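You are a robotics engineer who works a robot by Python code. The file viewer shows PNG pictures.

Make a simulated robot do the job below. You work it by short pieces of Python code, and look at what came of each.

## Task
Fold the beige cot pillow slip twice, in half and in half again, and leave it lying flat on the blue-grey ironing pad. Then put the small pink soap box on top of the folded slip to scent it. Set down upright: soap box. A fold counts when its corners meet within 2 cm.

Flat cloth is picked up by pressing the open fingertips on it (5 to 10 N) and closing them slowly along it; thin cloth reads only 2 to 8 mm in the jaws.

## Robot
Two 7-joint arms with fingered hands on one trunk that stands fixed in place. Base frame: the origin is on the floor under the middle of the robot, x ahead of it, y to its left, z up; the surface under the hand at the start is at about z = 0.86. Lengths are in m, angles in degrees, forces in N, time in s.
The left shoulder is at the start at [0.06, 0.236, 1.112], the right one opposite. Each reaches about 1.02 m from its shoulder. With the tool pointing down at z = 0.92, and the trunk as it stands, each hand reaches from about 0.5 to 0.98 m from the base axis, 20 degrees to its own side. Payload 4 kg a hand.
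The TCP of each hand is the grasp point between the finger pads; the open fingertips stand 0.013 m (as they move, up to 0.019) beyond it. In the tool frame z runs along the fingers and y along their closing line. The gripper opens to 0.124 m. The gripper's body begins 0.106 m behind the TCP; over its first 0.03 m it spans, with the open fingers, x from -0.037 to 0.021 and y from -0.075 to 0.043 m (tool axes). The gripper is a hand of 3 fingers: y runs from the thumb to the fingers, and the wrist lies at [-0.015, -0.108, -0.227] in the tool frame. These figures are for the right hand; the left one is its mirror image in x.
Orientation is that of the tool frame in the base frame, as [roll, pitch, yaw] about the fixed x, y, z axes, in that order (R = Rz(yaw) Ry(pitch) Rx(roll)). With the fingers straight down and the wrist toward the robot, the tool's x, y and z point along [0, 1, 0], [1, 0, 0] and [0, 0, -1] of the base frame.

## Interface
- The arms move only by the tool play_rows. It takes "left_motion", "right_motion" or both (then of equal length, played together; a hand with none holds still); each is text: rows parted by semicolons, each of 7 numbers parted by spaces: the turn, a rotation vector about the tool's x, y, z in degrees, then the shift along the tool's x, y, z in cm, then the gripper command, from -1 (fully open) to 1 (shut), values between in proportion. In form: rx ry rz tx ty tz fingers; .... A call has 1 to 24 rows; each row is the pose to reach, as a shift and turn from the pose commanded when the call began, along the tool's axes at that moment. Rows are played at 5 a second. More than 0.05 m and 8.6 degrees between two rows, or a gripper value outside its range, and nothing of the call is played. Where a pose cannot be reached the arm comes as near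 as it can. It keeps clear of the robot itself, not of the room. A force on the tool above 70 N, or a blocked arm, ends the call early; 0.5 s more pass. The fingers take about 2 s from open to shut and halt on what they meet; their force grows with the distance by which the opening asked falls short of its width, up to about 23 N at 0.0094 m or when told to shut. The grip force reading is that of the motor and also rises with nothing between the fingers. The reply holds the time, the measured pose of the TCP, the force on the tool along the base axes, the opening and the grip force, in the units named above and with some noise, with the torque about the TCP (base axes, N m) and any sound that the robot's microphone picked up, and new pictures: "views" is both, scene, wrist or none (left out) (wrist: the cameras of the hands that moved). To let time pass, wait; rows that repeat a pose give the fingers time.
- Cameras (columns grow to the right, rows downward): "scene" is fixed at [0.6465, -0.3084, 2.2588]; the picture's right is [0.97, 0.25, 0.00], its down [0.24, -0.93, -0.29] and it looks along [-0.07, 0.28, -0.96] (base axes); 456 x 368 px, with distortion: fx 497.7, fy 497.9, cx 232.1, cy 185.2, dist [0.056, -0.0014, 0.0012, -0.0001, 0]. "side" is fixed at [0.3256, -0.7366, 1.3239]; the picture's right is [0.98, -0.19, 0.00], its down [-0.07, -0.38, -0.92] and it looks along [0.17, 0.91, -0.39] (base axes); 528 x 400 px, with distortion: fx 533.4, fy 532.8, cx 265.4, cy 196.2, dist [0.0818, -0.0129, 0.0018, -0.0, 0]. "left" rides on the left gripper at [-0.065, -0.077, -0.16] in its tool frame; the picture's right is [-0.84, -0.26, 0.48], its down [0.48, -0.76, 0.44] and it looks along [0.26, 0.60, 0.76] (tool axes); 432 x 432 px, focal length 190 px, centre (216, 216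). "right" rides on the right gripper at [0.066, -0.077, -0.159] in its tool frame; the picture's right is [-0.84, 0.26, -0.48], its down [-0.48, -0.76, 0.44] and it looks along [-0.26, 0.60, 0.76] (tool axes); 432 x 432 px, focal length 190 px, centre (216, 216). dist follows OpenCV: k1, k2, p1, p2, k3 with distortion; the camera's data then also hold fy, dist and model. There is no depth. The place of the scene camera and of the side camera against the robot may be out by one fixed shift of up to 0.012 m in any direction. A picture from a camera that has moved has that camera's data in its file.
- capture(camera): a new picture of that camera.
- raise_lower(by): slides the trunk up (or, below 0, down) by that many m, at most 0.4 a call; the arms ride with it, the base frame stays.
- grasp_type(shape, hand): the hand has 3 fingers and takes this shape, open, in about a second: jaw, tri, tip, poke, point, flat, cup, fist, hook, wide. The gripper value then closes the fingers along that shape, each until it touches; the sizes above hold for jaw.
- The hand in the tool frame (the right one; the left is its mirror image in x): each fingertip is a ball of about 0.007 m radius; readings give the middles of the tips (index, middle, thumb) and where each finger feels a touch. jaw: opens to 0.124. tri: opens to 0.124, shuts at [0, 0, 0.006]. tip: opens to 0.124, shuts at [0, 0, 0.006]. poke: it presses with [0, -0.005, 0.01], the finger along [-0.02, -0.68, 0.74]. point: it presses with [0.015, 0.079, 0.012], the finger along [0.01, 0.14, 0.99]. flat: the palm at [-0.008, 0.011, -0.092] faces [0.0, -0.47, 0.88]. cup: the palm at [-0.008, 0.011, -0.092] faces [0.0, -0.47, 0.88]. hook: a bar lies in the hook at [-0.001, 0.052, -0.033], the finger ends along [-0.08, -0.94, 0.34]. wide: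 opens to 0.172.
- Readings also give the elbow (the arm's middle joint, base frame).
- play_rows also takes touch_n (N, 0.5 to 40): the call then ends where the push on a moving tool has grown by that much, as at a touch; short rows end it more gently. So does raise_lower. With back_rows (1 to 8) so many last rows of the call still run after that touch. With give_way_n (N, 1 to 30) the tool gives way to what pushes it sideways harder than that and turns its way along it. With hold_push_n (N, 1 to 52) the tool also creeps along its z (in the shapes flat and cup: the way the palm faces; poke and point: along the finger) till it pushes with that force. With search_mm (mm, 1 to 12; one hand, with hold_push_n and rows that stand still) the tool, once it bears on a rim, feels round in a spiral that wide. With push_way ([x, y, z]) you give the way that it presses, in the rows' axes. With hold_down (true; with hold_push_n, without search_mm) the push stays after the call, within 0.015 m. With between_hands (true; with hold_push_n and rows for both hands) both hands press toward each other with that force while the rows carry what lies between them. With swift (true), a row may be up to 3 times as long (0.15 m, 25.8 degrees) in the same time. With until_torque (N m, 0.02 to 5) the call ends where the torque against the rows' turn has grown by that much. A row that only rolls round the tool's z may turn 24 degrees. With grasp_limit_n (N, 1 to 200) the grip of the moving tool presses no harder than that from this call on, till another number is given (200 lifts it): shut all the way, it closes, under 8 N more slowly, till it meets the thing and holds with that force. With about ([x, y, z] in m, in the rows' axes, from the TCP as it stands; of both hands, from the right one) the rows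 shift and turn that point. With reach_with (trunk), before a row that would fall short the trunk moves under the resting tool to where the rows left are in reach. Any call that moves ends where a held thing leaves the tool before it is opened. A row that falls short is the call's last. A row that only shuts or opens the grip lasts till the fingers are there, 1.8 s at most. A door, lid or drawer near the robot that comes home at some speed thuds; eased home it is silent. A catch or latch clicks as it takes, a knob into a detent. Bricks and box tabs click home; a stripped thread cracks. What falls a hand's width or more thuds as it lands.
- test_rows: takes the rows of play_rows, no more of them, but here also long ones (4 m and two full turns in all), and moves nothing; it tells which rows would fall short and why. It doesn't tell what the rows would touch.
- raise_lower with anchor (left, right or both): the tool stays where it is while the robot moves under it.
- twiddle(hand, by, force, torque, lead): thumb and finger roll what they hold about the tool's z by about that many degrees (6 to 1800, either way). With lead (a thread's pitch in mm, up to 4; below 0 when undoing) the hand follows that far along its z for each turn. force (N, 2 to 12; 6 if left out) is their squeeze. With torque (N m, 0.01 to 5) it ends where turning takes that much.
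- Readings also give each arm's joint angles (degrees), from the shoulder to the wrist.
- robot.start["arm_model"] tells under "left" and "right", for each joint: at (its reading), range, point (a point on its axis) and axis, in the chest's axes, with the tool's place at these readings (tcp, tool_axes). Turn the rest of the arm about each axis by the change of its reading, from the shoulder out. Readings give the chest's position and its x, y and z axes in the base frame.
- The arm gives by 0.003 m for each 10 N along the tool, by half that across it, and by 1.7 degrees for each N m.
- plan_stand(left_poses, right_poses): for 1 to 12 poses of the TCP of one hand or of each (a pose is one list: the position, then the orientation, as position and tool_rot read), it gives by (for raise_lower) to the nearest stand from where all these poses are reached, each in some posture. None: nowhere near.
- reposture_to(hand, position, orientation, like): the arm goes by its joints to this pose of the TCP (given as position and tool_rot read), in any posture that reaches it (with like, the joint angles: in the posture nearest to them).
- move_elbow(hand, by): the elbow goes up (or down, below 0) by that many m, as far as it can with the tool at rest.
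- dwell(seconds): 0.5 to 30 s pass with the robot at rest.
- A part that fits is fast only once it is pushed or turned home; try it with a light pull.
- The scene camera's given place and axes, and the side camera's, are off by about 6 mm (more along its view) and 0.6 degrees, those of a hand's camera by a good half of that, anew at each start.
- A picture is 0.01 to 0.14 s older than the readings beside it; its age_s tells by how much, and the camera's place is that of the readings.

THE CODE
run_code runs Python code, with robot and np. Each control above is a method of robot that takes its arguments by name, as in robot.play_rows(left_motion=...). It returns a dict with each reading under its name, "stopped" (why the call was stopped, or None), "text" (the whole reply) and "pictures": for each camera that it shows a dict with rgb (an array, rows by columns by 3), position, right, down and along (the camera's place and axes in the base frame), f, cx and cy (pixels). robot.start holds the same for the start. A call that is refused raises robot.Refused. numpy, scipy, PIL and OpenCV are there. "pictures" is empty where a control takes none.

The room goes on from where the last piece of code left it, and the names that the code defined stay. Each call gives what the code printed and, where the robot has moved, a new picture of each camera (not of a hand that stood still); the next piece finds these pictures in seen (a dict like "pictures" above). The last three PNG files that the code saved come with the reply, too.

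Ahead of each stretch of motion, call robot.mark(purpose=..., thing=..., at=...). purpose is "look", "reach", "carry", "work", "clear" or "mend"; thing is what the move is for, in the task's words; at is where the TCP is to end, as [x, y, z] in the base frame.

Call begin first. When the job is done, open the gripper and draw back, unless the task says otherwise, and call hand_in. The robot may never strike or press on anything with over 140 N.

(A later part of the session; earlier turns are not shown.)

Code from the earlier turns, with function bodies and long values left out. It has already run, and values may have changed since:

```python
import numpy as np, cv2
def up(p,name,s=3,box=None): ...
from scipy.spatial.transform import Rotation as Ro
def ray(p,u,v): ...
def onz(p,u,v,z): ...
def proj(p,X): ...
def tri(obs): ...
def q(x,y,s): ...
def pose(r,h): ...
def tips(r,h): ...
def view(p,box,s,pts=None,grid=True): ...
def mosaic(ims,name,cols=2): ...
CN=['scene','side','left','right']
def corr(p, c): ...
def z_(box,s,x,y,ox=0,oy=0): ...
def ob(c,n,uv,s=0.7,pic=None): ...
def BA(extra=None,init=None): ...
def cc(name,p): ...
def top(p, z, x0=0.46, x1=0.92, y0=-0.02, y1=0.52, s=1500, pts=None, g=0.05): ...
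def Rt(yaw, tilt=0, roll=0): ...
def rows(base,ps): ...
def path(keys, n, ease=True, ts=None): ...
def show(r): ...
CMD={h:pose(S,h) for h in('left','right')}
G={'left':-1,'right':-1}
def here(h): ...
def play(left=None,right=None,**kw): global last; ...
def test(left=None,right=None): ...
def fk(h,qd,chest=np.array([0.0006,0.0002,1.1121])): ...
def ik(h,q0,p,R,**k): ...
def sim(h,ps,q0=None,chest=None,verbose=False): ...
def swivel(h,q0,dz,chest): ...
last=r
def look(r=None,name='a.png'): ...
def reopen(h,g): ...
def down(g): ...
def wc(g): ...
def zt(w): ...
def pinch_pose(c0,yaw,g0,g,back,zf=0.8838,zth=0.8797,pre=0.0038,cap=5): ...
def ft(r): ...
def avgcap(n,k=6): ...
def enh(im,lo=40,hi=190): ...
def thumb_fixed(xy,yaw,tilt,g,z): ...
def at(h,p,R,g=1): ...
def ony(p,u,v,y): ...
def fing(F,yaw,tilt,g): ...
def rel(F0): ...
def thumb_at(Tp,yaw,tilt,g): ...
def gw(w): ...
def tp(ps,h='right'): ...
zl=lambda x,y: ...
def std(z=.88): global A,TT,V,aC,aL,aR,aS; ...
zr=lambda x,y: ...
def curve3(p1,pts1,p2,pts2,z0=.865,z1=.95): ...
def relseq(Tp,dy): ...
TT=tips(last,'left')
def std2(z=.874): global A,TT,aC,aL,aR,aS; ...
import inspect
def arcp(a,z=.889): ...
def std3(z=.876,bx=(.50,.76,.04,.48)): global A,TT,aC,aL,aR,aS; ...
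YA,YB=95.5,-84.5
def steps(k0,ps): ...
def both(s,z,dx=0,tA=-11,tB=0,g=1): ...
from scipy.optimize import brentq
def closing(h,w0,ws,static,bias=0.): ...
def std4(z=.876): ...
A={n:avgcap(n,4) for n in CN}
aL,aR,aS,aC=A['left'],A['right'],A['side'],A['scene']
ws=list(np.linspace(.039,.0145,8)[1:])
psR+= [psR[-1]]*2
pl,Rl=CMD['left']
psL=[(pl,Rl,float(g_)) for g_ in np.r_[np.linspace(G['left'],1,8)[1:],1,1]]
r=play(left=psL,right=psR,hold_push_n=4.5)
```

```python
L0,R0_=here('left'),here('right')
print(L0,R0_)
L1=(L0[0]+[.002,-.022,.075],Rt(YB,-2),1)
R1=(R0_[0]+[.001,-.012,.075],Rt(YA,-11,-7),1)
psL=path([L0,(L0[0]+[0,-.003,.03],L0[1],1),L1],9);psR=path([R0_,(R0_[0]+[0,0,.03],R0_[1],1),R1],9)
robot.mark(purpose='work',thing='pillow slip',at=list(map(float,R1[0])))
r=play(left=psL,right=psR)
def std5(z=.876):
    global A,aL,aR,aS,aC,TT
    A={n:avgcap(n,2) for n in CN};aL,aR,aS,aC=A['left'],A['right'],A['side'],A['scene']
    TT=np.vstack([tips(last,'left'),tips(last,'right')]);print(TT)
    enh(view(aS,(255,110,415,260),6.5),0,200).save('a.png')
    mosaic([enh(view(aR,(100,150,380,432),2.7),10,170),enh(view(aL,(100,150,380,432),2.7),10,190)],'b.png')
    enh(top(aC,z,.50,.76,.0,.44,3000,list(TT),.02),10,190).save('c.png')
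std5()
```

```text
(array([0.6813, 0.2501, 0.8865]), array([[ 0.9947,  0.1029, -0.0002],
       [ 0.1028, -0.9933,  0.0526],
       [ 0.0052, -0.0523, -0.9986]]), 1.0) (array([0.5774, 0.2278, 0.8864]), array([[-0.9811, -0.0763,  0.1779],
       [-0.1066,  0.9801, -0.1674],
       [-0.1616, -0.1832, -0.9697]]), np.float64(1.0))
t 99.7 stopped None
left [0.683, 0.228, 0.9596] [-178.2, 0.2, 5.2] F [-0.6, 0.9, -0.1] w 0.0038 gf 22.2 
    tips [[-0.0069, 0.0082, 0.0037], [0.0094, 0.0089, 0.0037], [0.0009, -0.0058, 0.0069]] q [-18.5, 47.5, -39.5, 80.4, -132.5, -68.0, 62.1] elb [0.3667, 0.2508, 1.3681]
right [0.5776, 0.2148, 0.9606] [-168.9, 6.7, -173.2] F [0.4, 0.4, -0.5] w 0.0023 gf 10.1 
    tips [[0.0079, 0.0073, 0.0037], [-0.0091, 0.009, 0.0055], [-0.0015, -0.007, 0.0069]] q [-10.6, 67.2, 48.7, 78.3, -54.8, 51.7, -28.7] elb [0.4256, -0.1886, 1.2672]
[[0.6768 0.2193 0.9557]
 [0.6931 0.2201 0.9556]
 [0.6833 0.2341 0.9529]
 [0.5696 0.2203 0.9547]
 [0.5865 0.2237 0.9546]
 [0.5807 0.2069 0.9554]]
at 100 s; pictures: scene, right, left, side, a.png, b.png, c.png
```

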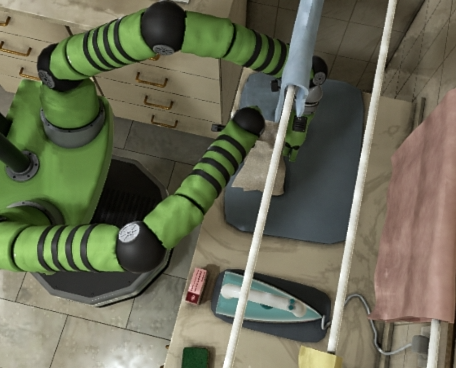

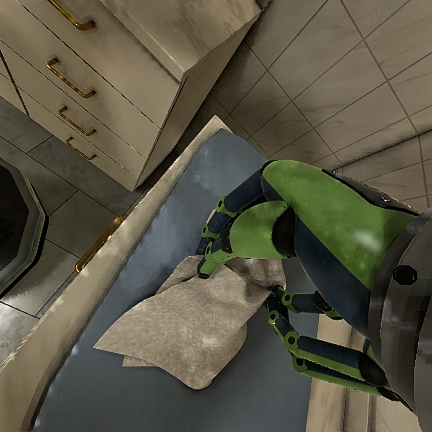

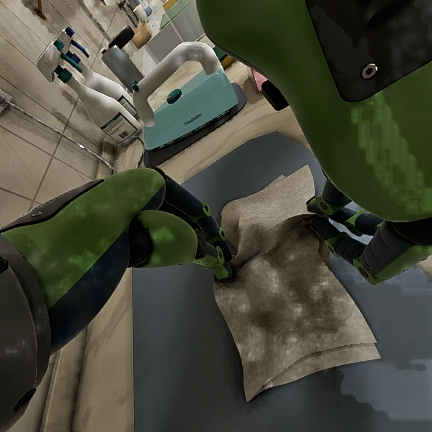

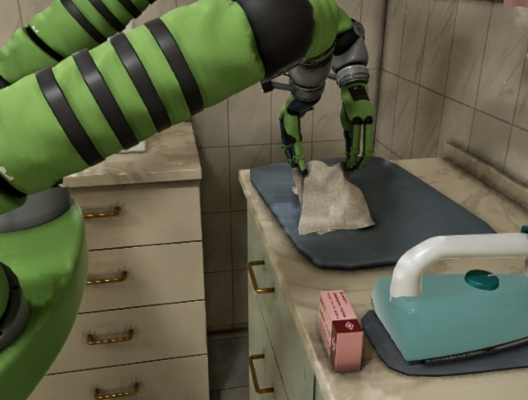

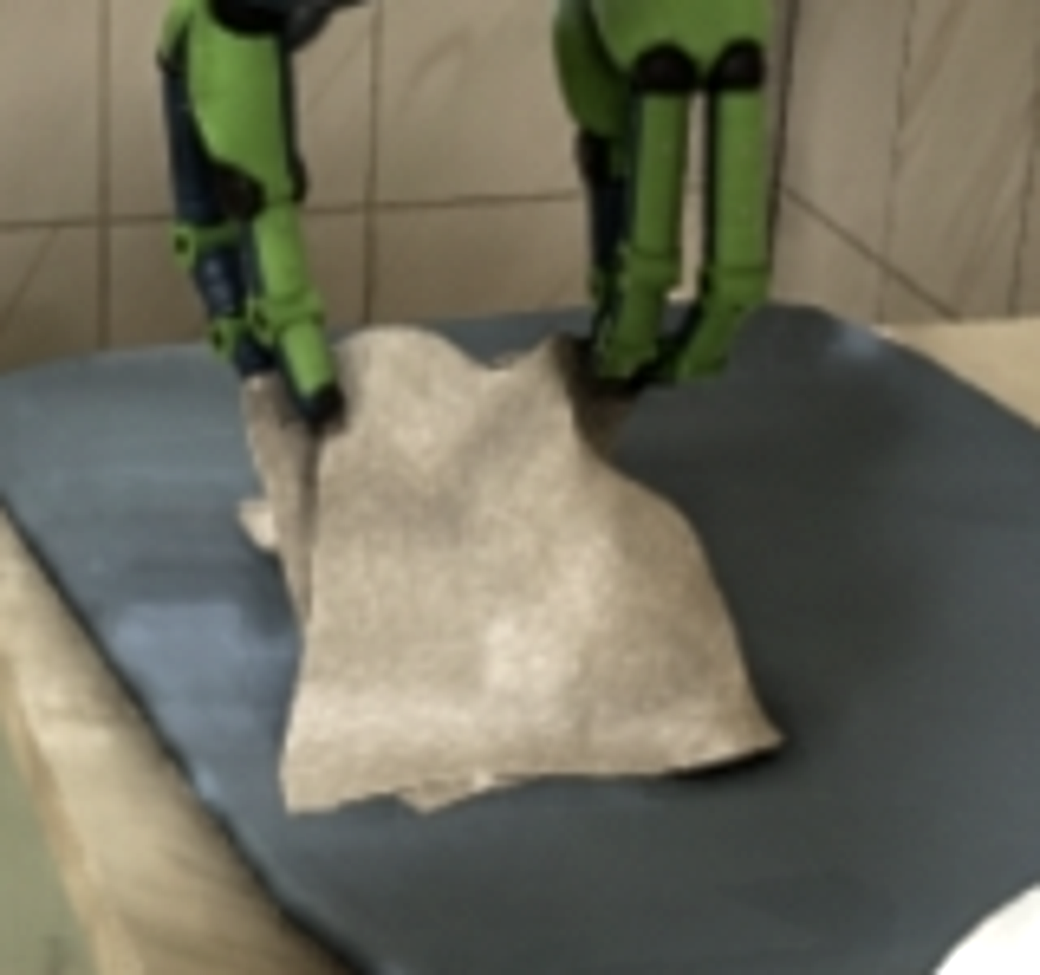

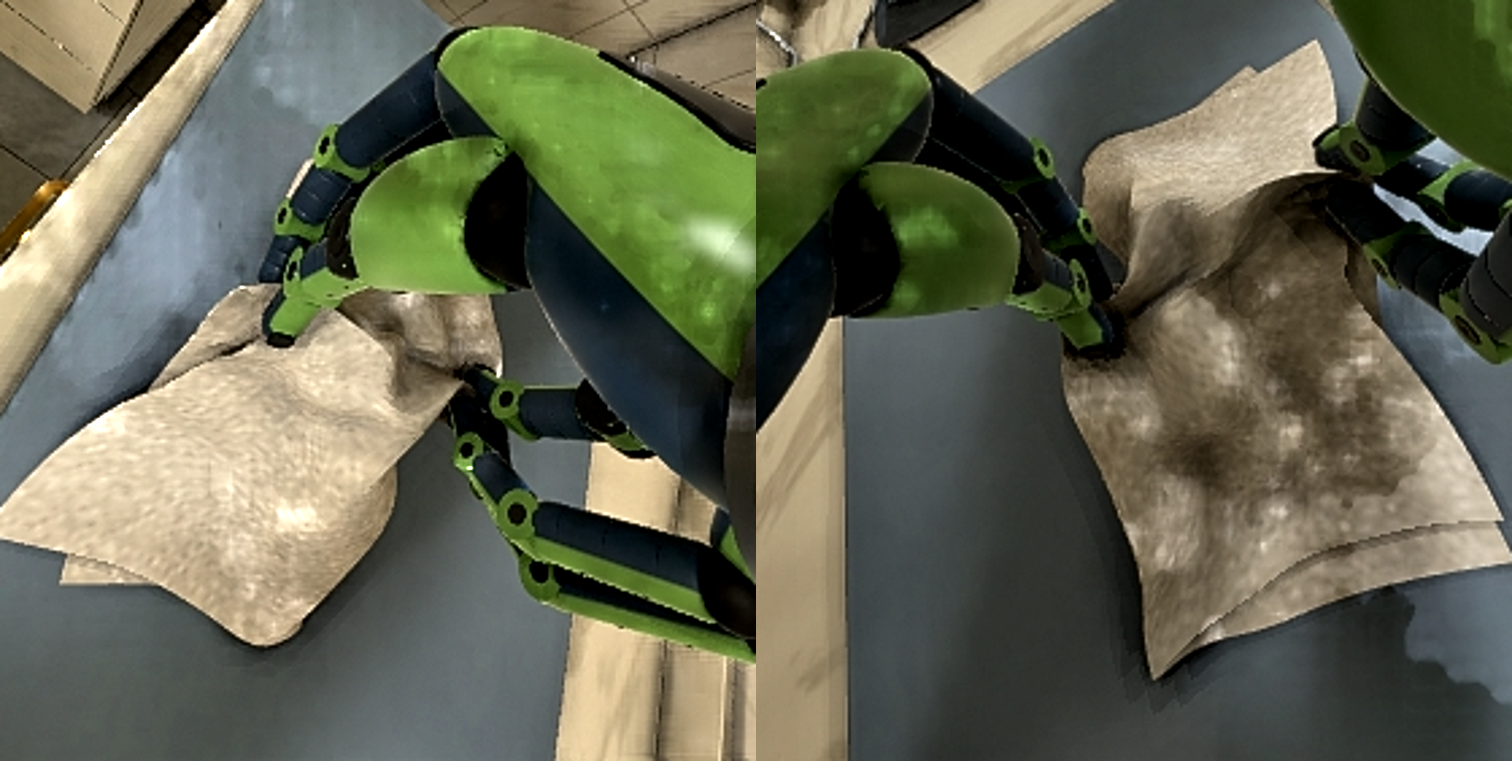

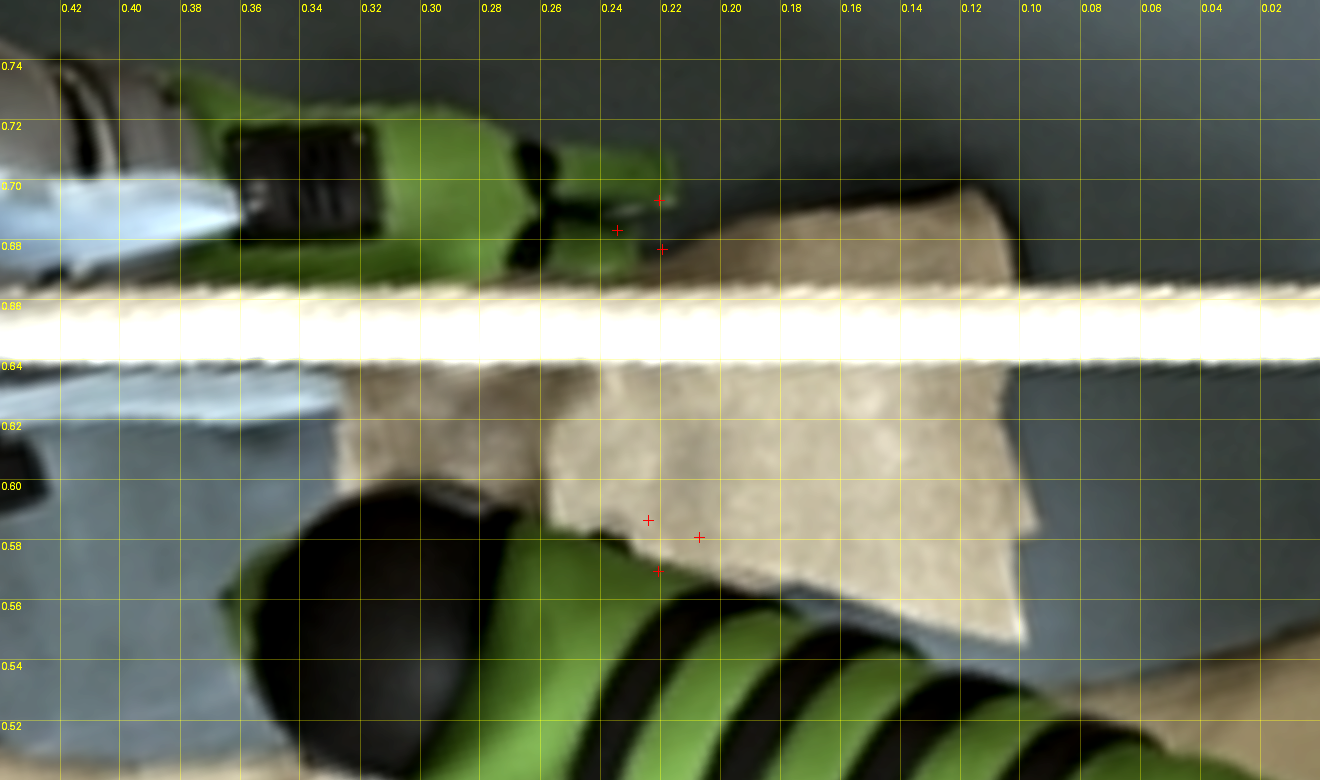

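```python
L0,R0_=here('left'),here('right')
def mv(k,d,R=None): return (k[0]+np.array(d),k[1] if R is None else R,1)
ds=[[0,0,0],[.006,-.035,.05],[.014,-.09,.085],[.018,-.125,.096]]
psL=path([mv(L0,np.array(d)+[-.002*min(i,1),0,0]) for i,d in enumerate(ds)],14)
psR=path([mv(R0_,d) for d in ds],14)
test(left=psL,right=psR)
robot.mark(purpose='work',thing='pillow slip',at=list(map(float,psR[-1][0])))
r=play(left=psL,right=psR)
std5()
enh(view(aS,(260,70,420,260),5.5),0,200).save('a.png')
```

```text
every row is in reach
left fingertips at the last pose, as now bent (base frame): [[0.692, 0.094, 1.053], [0.709, 0.095, 1.053], [0.699, 0.109, 1.05]]
right fingertips at the last pose, as now bent (base frame): [[0.589, 0.096, 1.05], [0.605, 0.1, 1.051], [0.599, 0.083, 1.051]]
t 103.8 stopped None
left [0.6989, 0.1038, 1.057] [-178.1, 0.3, 5.4] F [0.9, -0.6, -0.5] w 0.0038 gf 23.2 
    tips [[-0.0069, 0.0082, 0.0037], [0.0094, 0.0089, 0.0037], [0.0009, -0.0058, 0.0069]] q [-30.5, 47.4, -40.5, 72.3, -133.5, -71.2, 79.1] elb [0.3436, 0.1919, 1.3882]
right [0.5967, 0.0895, 1.0567] [-168.8, 6.7, -173.2] F [0.6, 0.2, -0.1] w 0.0023 gf 10.4 
    tips [[0.0079, 0.0073, 0.0037], [-0.0091, 0.009, 0.0055], [-0.0015, -0.007, 0.0069]] q [3.2, 54.8, 57.2, 85.3, -48.0, 59.7, -36.7] elb [0.3998, -0.2938, 1.3163]
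[[0.6928 0.0951 1.0531]
 [0.7091 0.0959 1.053 ]
 [0.6992 0.1099 1.0503]
 [0.5887 0.095  1.0508]
 [0.6056 0.0984 1.0507]
 [0.5998 0.0816 1.0515]]
at 105 s; pictures: scene, right, left, side, b.png, c.png, a.png
```

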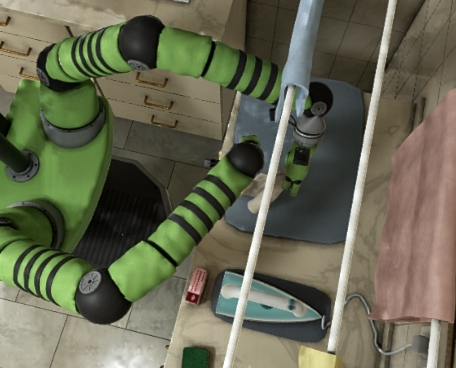

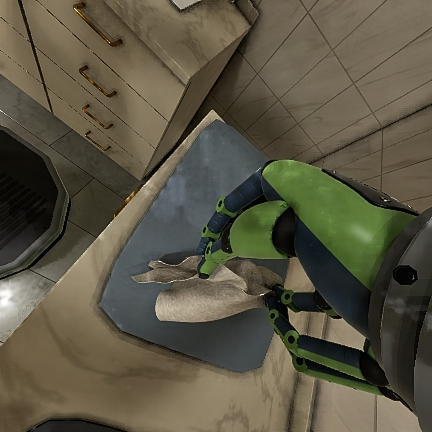

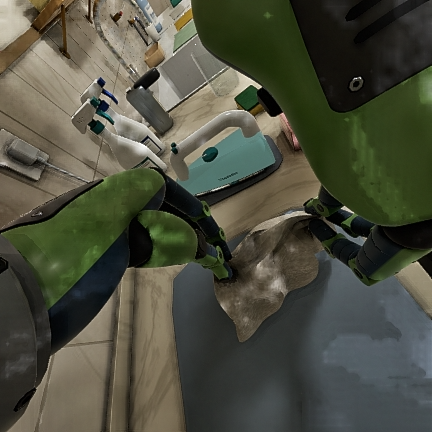

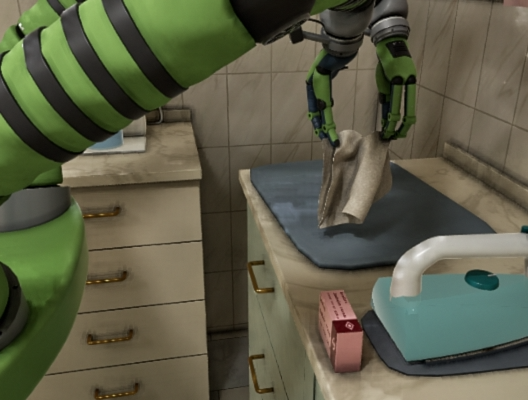

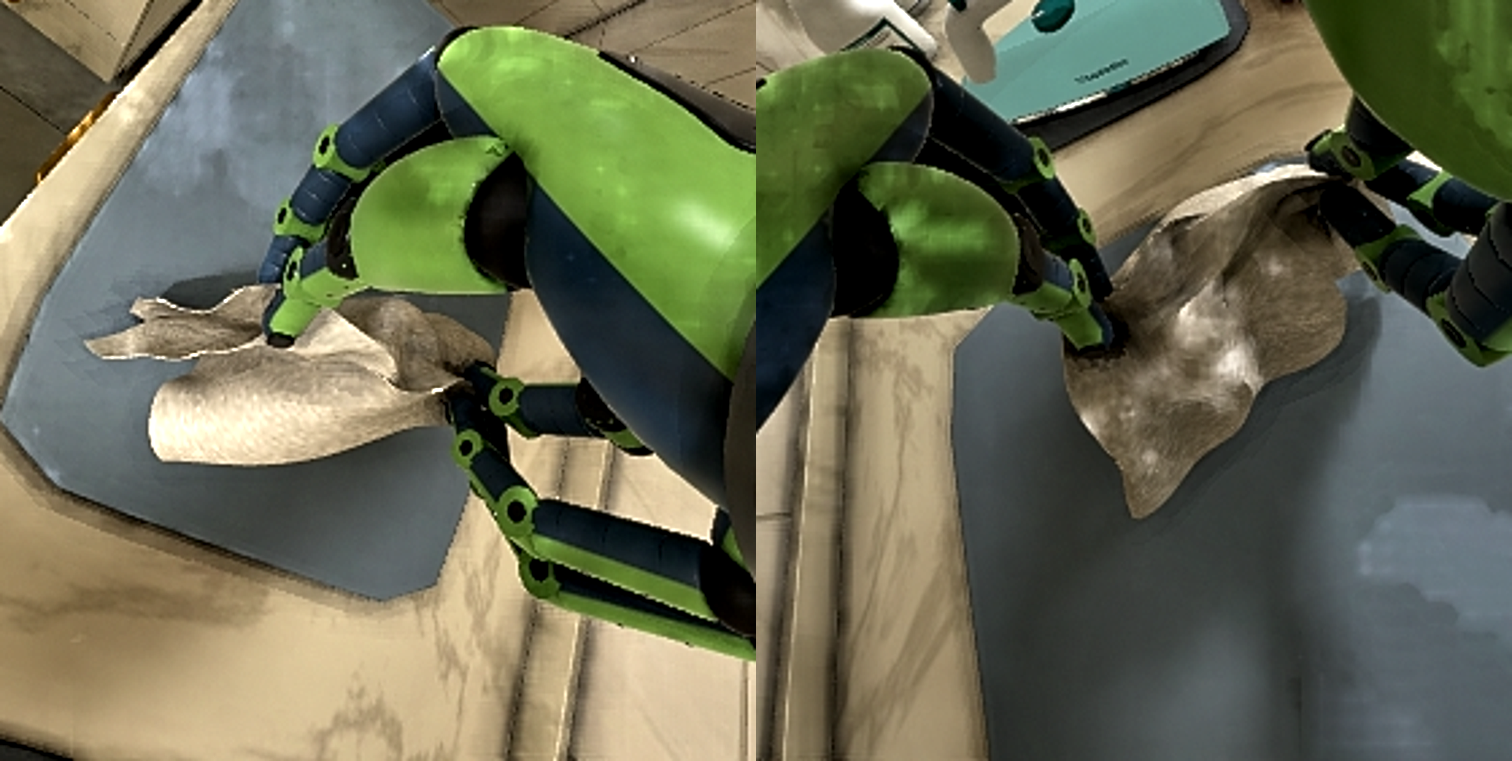

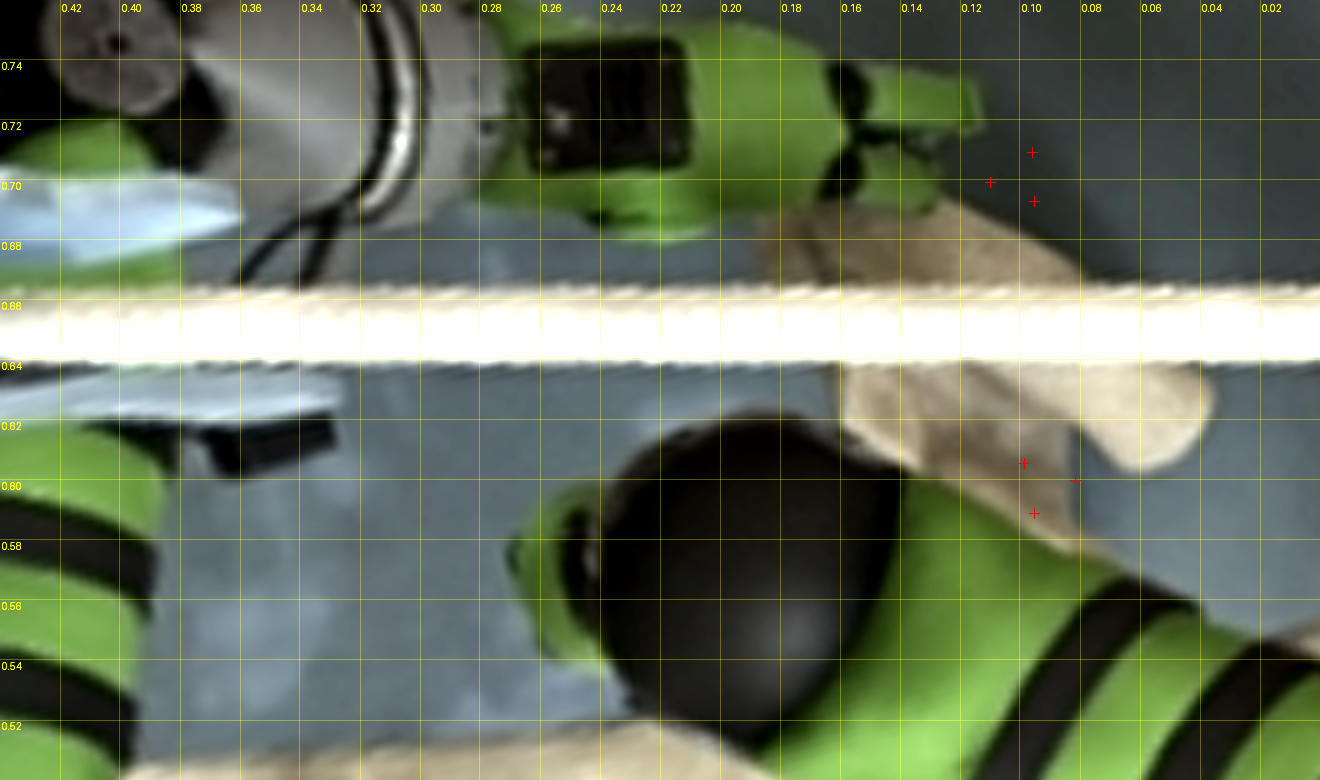

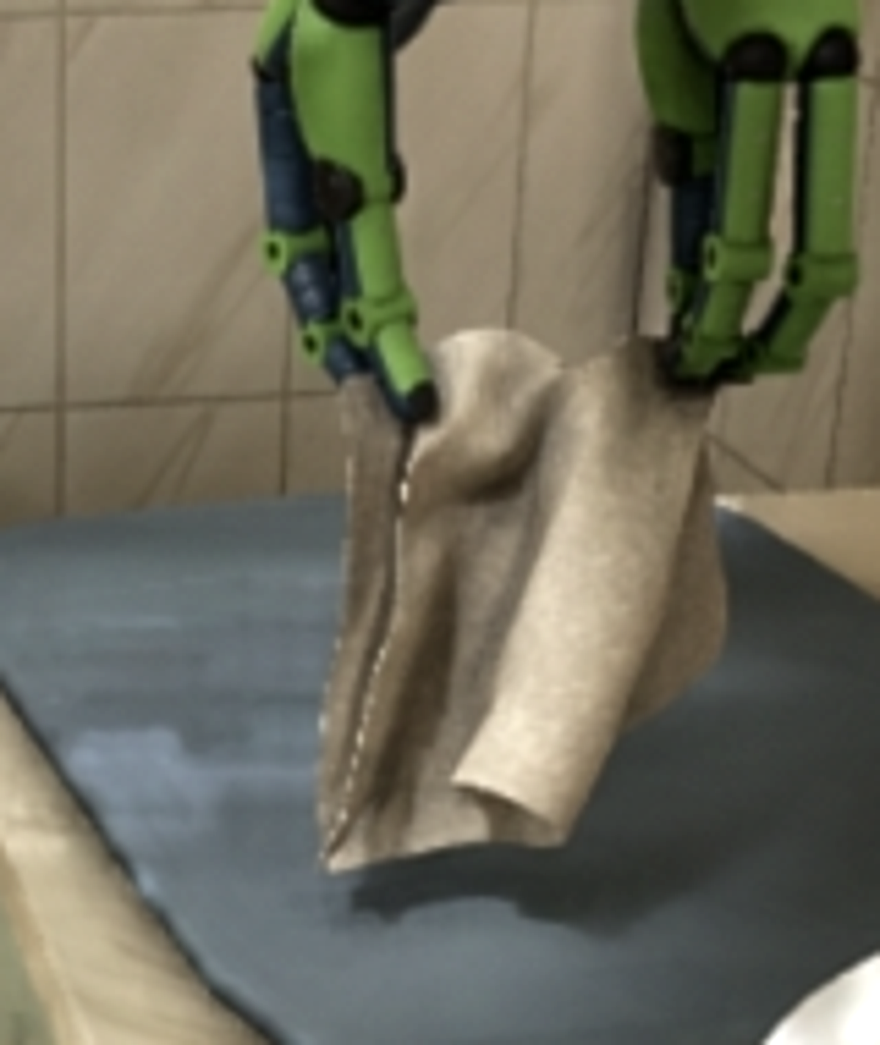

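```python
A={n:avgcap(n,4) for n in CN};aL,aR,aS,aC=A['left'],A['right'],A['side'],A['scene']
enh(view(aR,(120,235,300,335),7),5,160).save('a.png')
enh(view(aL,(200,195,340,350),7),5,160).save('b.png')
enh(view(aS,(305,120,405,240),9),0,200).save('c.png')
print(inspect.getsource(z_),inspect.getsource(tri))
```

```text
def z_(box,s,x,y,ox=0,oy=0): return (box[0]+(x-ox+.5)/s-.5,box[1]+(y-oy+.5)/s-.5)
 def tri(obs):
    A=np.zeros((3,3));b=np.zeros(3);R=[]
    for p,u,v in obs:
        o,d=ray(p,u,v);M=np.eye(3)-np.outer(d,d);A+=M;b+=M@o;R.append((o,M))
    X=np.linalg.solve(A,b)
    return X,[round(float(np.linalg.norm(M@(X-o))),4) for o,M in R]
at 105 s; pictures: a.png, b.png, c.png
```

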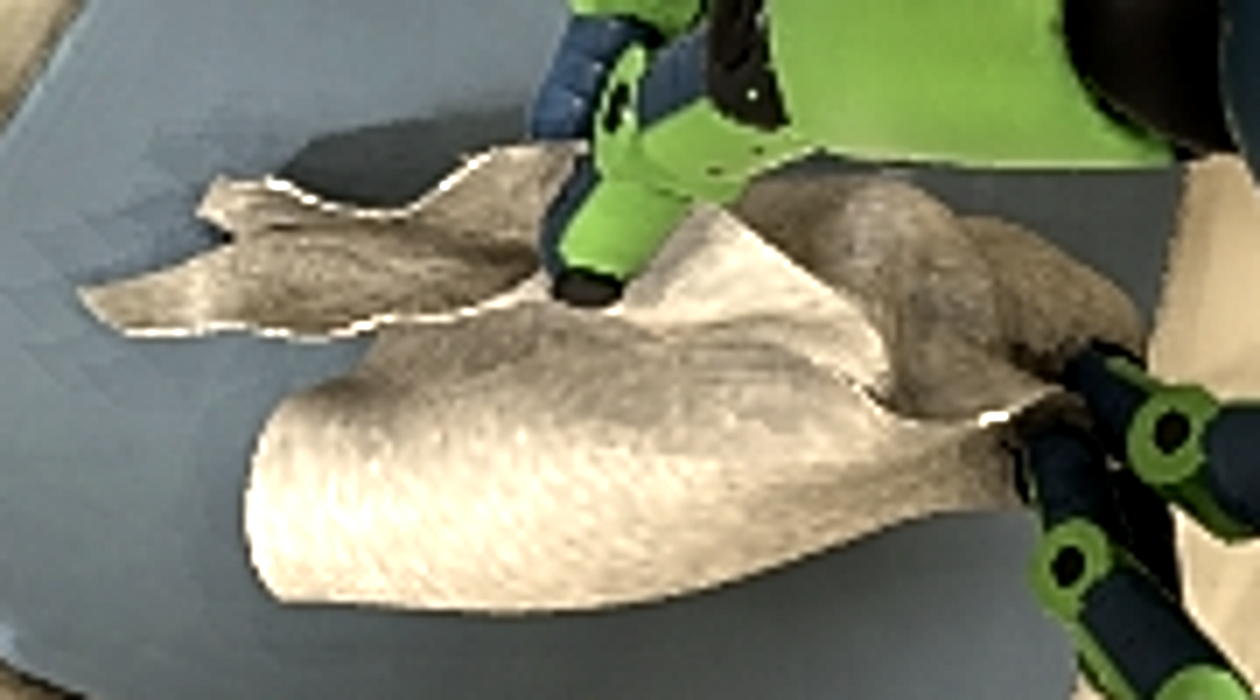

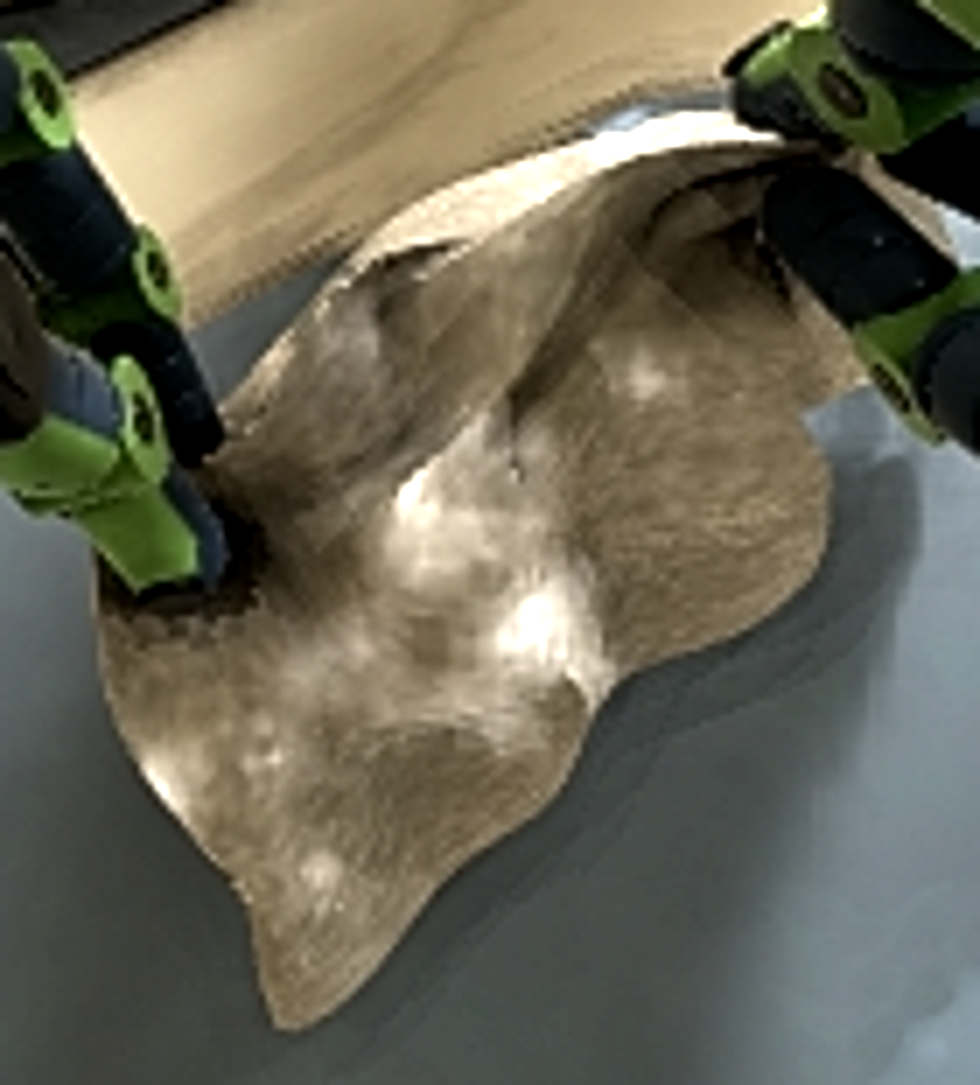

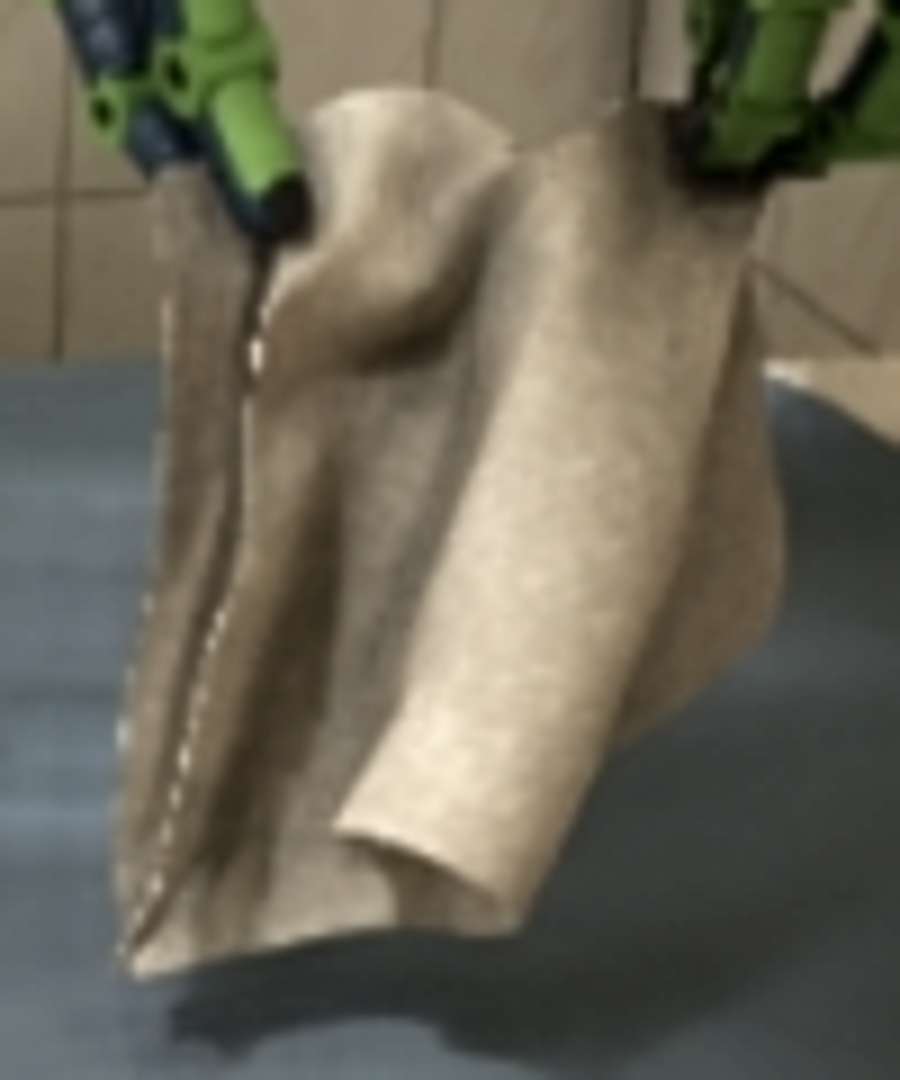

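```python
bR,bL,bS=(120,235,300,335),(200,195,340,350),(305,120,405,240)
def T3(R=None,L=None,S=None):
    o=[]
    if R:o.append((aR,*z_(bR,7,*R)))
    if L:o.append((aL,*z_(bL,7,*L)))
    if S:o.append((aS,*z_(bS,9,*S)))
    return tri(o)
print('FR',T3(R=(80,292),S=(135,975)))
print('NR',T3(R=(197,212),S=(122,940)))
print('tube a',T3(R=(285,400),S=(335,825)))
print('tube b',T3(R=(275,600),S=(450,850)))
print('LC',T3(L=(292,1030),S=(775,620)),T3(L=(292,1030),S=(700,690)),T3(L=(292,1030),S=(620,745)))
for nm,uv in dict(LC=(292,1030),m1=(600,700),m2=(825,540),m3=(800,415),m4=(865,385)).items():
    print(nm,[np.round(onz(aL,*z_(bL,7,*uv),z),3) for z in(.89,.905,.92,.94)])
enh(view(aC,(235,150,315,225),12),10,190).save('a.png')
```

```text
FR (array([0.5661, 0.047 , 0.909 ]), [0.0019, 0.0019])
NR (array([0.5746, 0.0736, 0.9032]), [0.0014, 0.0014])
tube a (array([0.6063, 0.0484, 0.9366]), [0.0002, 0.0002])
tube b (array([0.6203, 0.0185, 0.9446]), [0.0019, 0.0019])
LC (array([0.7491, 0.1716, 0.9186]), [0.0015, 0.0015]) (array([0.7443, 0.1741, 0.9047]), [0.0115, 0.0115]) (array([0.7376, 0.1761, 0.8947]), [0.0216, 0.0216])
LC [array([0.762, 0.172, 0.89 ]), array([0.756, 0.171, 0.905]), array([0.75 , 0.171, 0.92 ]), array([0.742, 0.171, 0.94 ])]
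m1 [array([0.673, 0.125, 0.89 ]), array([0.671, 0.127, 0.905]), array([0.669, 0.129, 0.92 ]), array([0.666, 0.131, 0.94 ])]
m2 [array([0.616, 0.107, 0.89 ]), array([0.617, 0.11 , 0.905]), array([0.617, 0.113, 0.92 ]), array([0.618, 0.116, 0.94 ])]
m3 [array([0.609, 0.081, 0.89 ]), array([0.61 , 0.085, 0.905]), array([0.611, 0.088, 0.92 ]), array([0.612, 0.094, 0.94 ])]
m4 [array([0.594, 0.079, 0.89 ]), array([0.596, 0.083, 0.905]), array([0.597, 0.087, 0.92 ]), array([0.599, 0.092, 0.94 ])]
at 105 s; pictures: a.png
```

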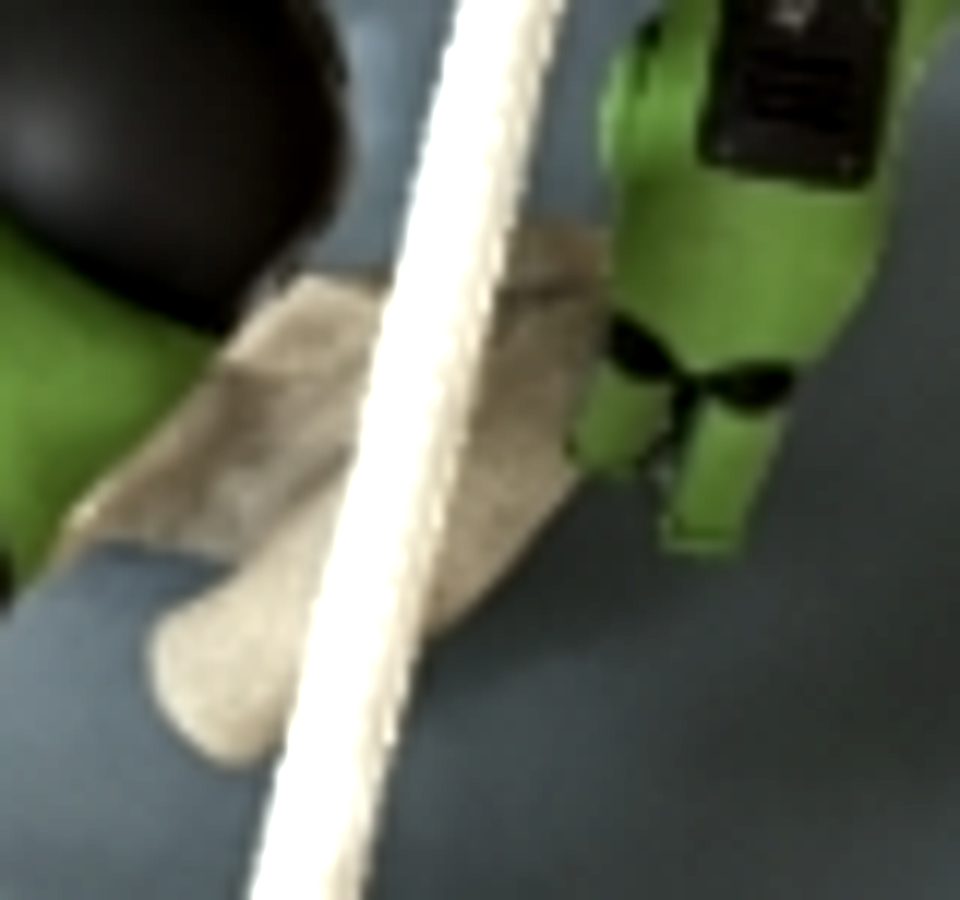

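```python
PP=np.array([0,0,.005])
def pin(P_,R,g=1): return (np.array(P_,float)-R@PP,R,g)
def lean(R,a,hd=8):
    # lean the hand's body toward the travel side (+y) by a degrees about the crest axis (heading hd)
    ax=np.array([np.cos(np.radians(hd)),np.sin(np.radians(hd)),0])
    return Ro.from_rotvec(-np.radians(a)*ax).as_matrix()@R
PB0=CMD['left'][0]+CMD['left'][1]@PP;PA0=CMD['right'][0]+CMD['right'][1]@PP
print(PA0,PB0,np.linalg.norm(PB0-PA0))
RB1=lean(Rt(YB+32,-2),22);RA1=Rt(YA,-15,-12)
d=np.array([-.001,.006,-.014])
kL=pin(PB0+d+[.001,0,0],RB1);kR=pin(PA0+d,RA1)
psL=path([here('left'),kL],8);psR=path([here('right'),kR],8)
print(steps(here('left'),psL))
test(left=psL,right=psR)
RB2=lean(Rt(YB+35,-2),42);RA2=Rt(YA,-20,-12)
d2=np.array([-.022,.19,-.162])
eL=pin(PB0+d2,RB2);eR=pin(PA0+d2,RA2)
test(left=[kL,eL],right=[kR,eR])
for nm,(a,b) in dict(k=(kL,kR),e=(eL,eR)).items():
    cam=a[0]+a[1]@[-.065,-.077,-.16]
    print(nm,'cam',cam.round(3),'in right tool',(b[1].T@(cam-b[0])).round(3),'wrist',(a[0]+a[1]@[.015,-.108,-.227]).round(3))
```

```text
[0.5971 0.0899 1.0525] [0.6993 0.1033 1.0525] 0.10305535659258525
(np.float64(0.0027), np.float64(6.4))
every row is in reach
left fingertips at the last pose, as now bent (base frame): [[0.698, 0.1, 1.043], [0.712, 0.108, 1.04], [0.696, 0.113, 1.034]]
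right fingertips at the last pose, as now bent (base frame): [[0.588, 0.101, 1.035], [0.604, 0.106, 1.037], [0.598, 0.089, 1.037]]
every row is in reach
left fingertips at the last pose, as now bent (base frame): [[0.677, 0.285, 0.897], [0.69, 0.293, 0.891], [0.674, 0.295, 0.884]]
right fingertips at the last pose, as now bent (base frame): [[0.566, 0.285, 0.886], [0.583, 0.29, 0.888], [0.577, 0.273, 0.89]]
k cam [0.596 0.186 1.183] in right tool [-0.042  0.05  -0.152] wrist [0.639 0.278 1.222]
e cam [0.567 0.41  0.998] in right tool [-0.035  0.085 -0.137] wrist [0.605 0.512 1.004]
at 105 s; pictures: scene, side
```

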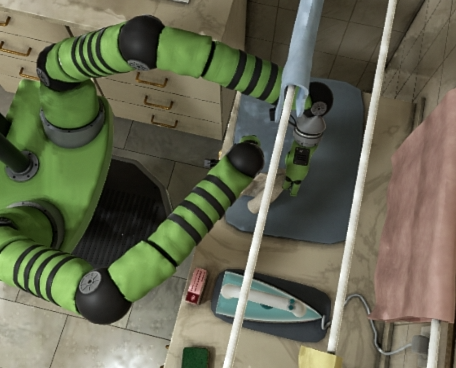

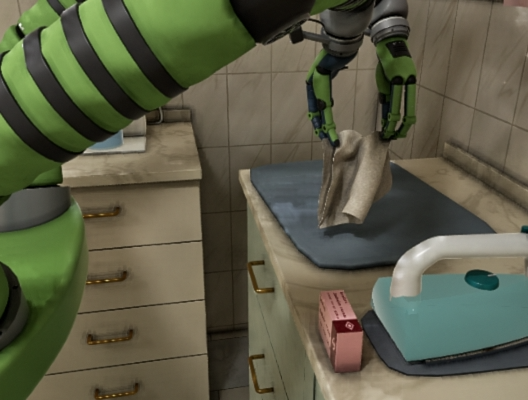

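```python
robot.mark(purpose='work',thing='pillow slip',at=list(map(float,kR[0])))
r=play(left=psL,right=psR)
def std6():
    global A,aL,aR,aS,aC,TT,bR,bL,bS
    A={n:avgcap(n,3) for n in CN};aL,aR,aS,aC=A['left'],A['right'],A['side'],A['scene']
    TT=np.vstack([tips(last,'left'),tips(last,'right')]);print(TT)
    enh(view(aS,(275,100,415,245),7),0,200).save('a.png')
    mosaic([enh(view(aR,(80,180,320,420),3),10,170),enh(view(aL,(140,150,380,390),3),10,190)],'b.png')
    enh(top(aC,.90,.50,.80,-.04,.36,3000,list(TT),.02),10,190).save('c.png')
std6()
```

```text
t 106.7 stopped None
left [0.6988, 0.1108, 1.0426] [162.6, 10.9, 35.2] F [-0.2, 0.2, -0.4] w 0.0029 gf 23.1 
    tips [[-0.0069, 0.0082, 0.0037], [0.0102, 0.0077, 0.0039], [0.001, -0.0052, 0.0072]] q [-24.7, 38.7, -36.1, 92.4, -107.4, -54.0, 79.4] elb [0.3174, 0.248, 1.4136]
right [0.5949, 0.0978, 1.0424] [-164.7, 11.3, -171.6] F [-0.6, -0.3, -0.5] w 0.0023 gf 10.3 
    tips [[0.0079, 0.0073, 0.0037], [-0.0091, 0.009, 0.0055], [-0.0015, -0.007, 0.0069]] q [0.2, 53.5, 53.6, 88.5, -53.3, 56.6, -33.8] elb [0.3937, -0.2801, 1.3268]
[[0.6982 0.0995 1.0428]
 [0.7117 0.1095 1.0393]
 [0.6967 0.1127 1.0341]
 [0.5874 0.1028 1.0355]
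 [0.6042 0.1065 1.0367]
 [0.5985 0.0897 1.038 ]]
at 107 s; pictures: scene, right, left, side, a.png, b.png, c.png
```

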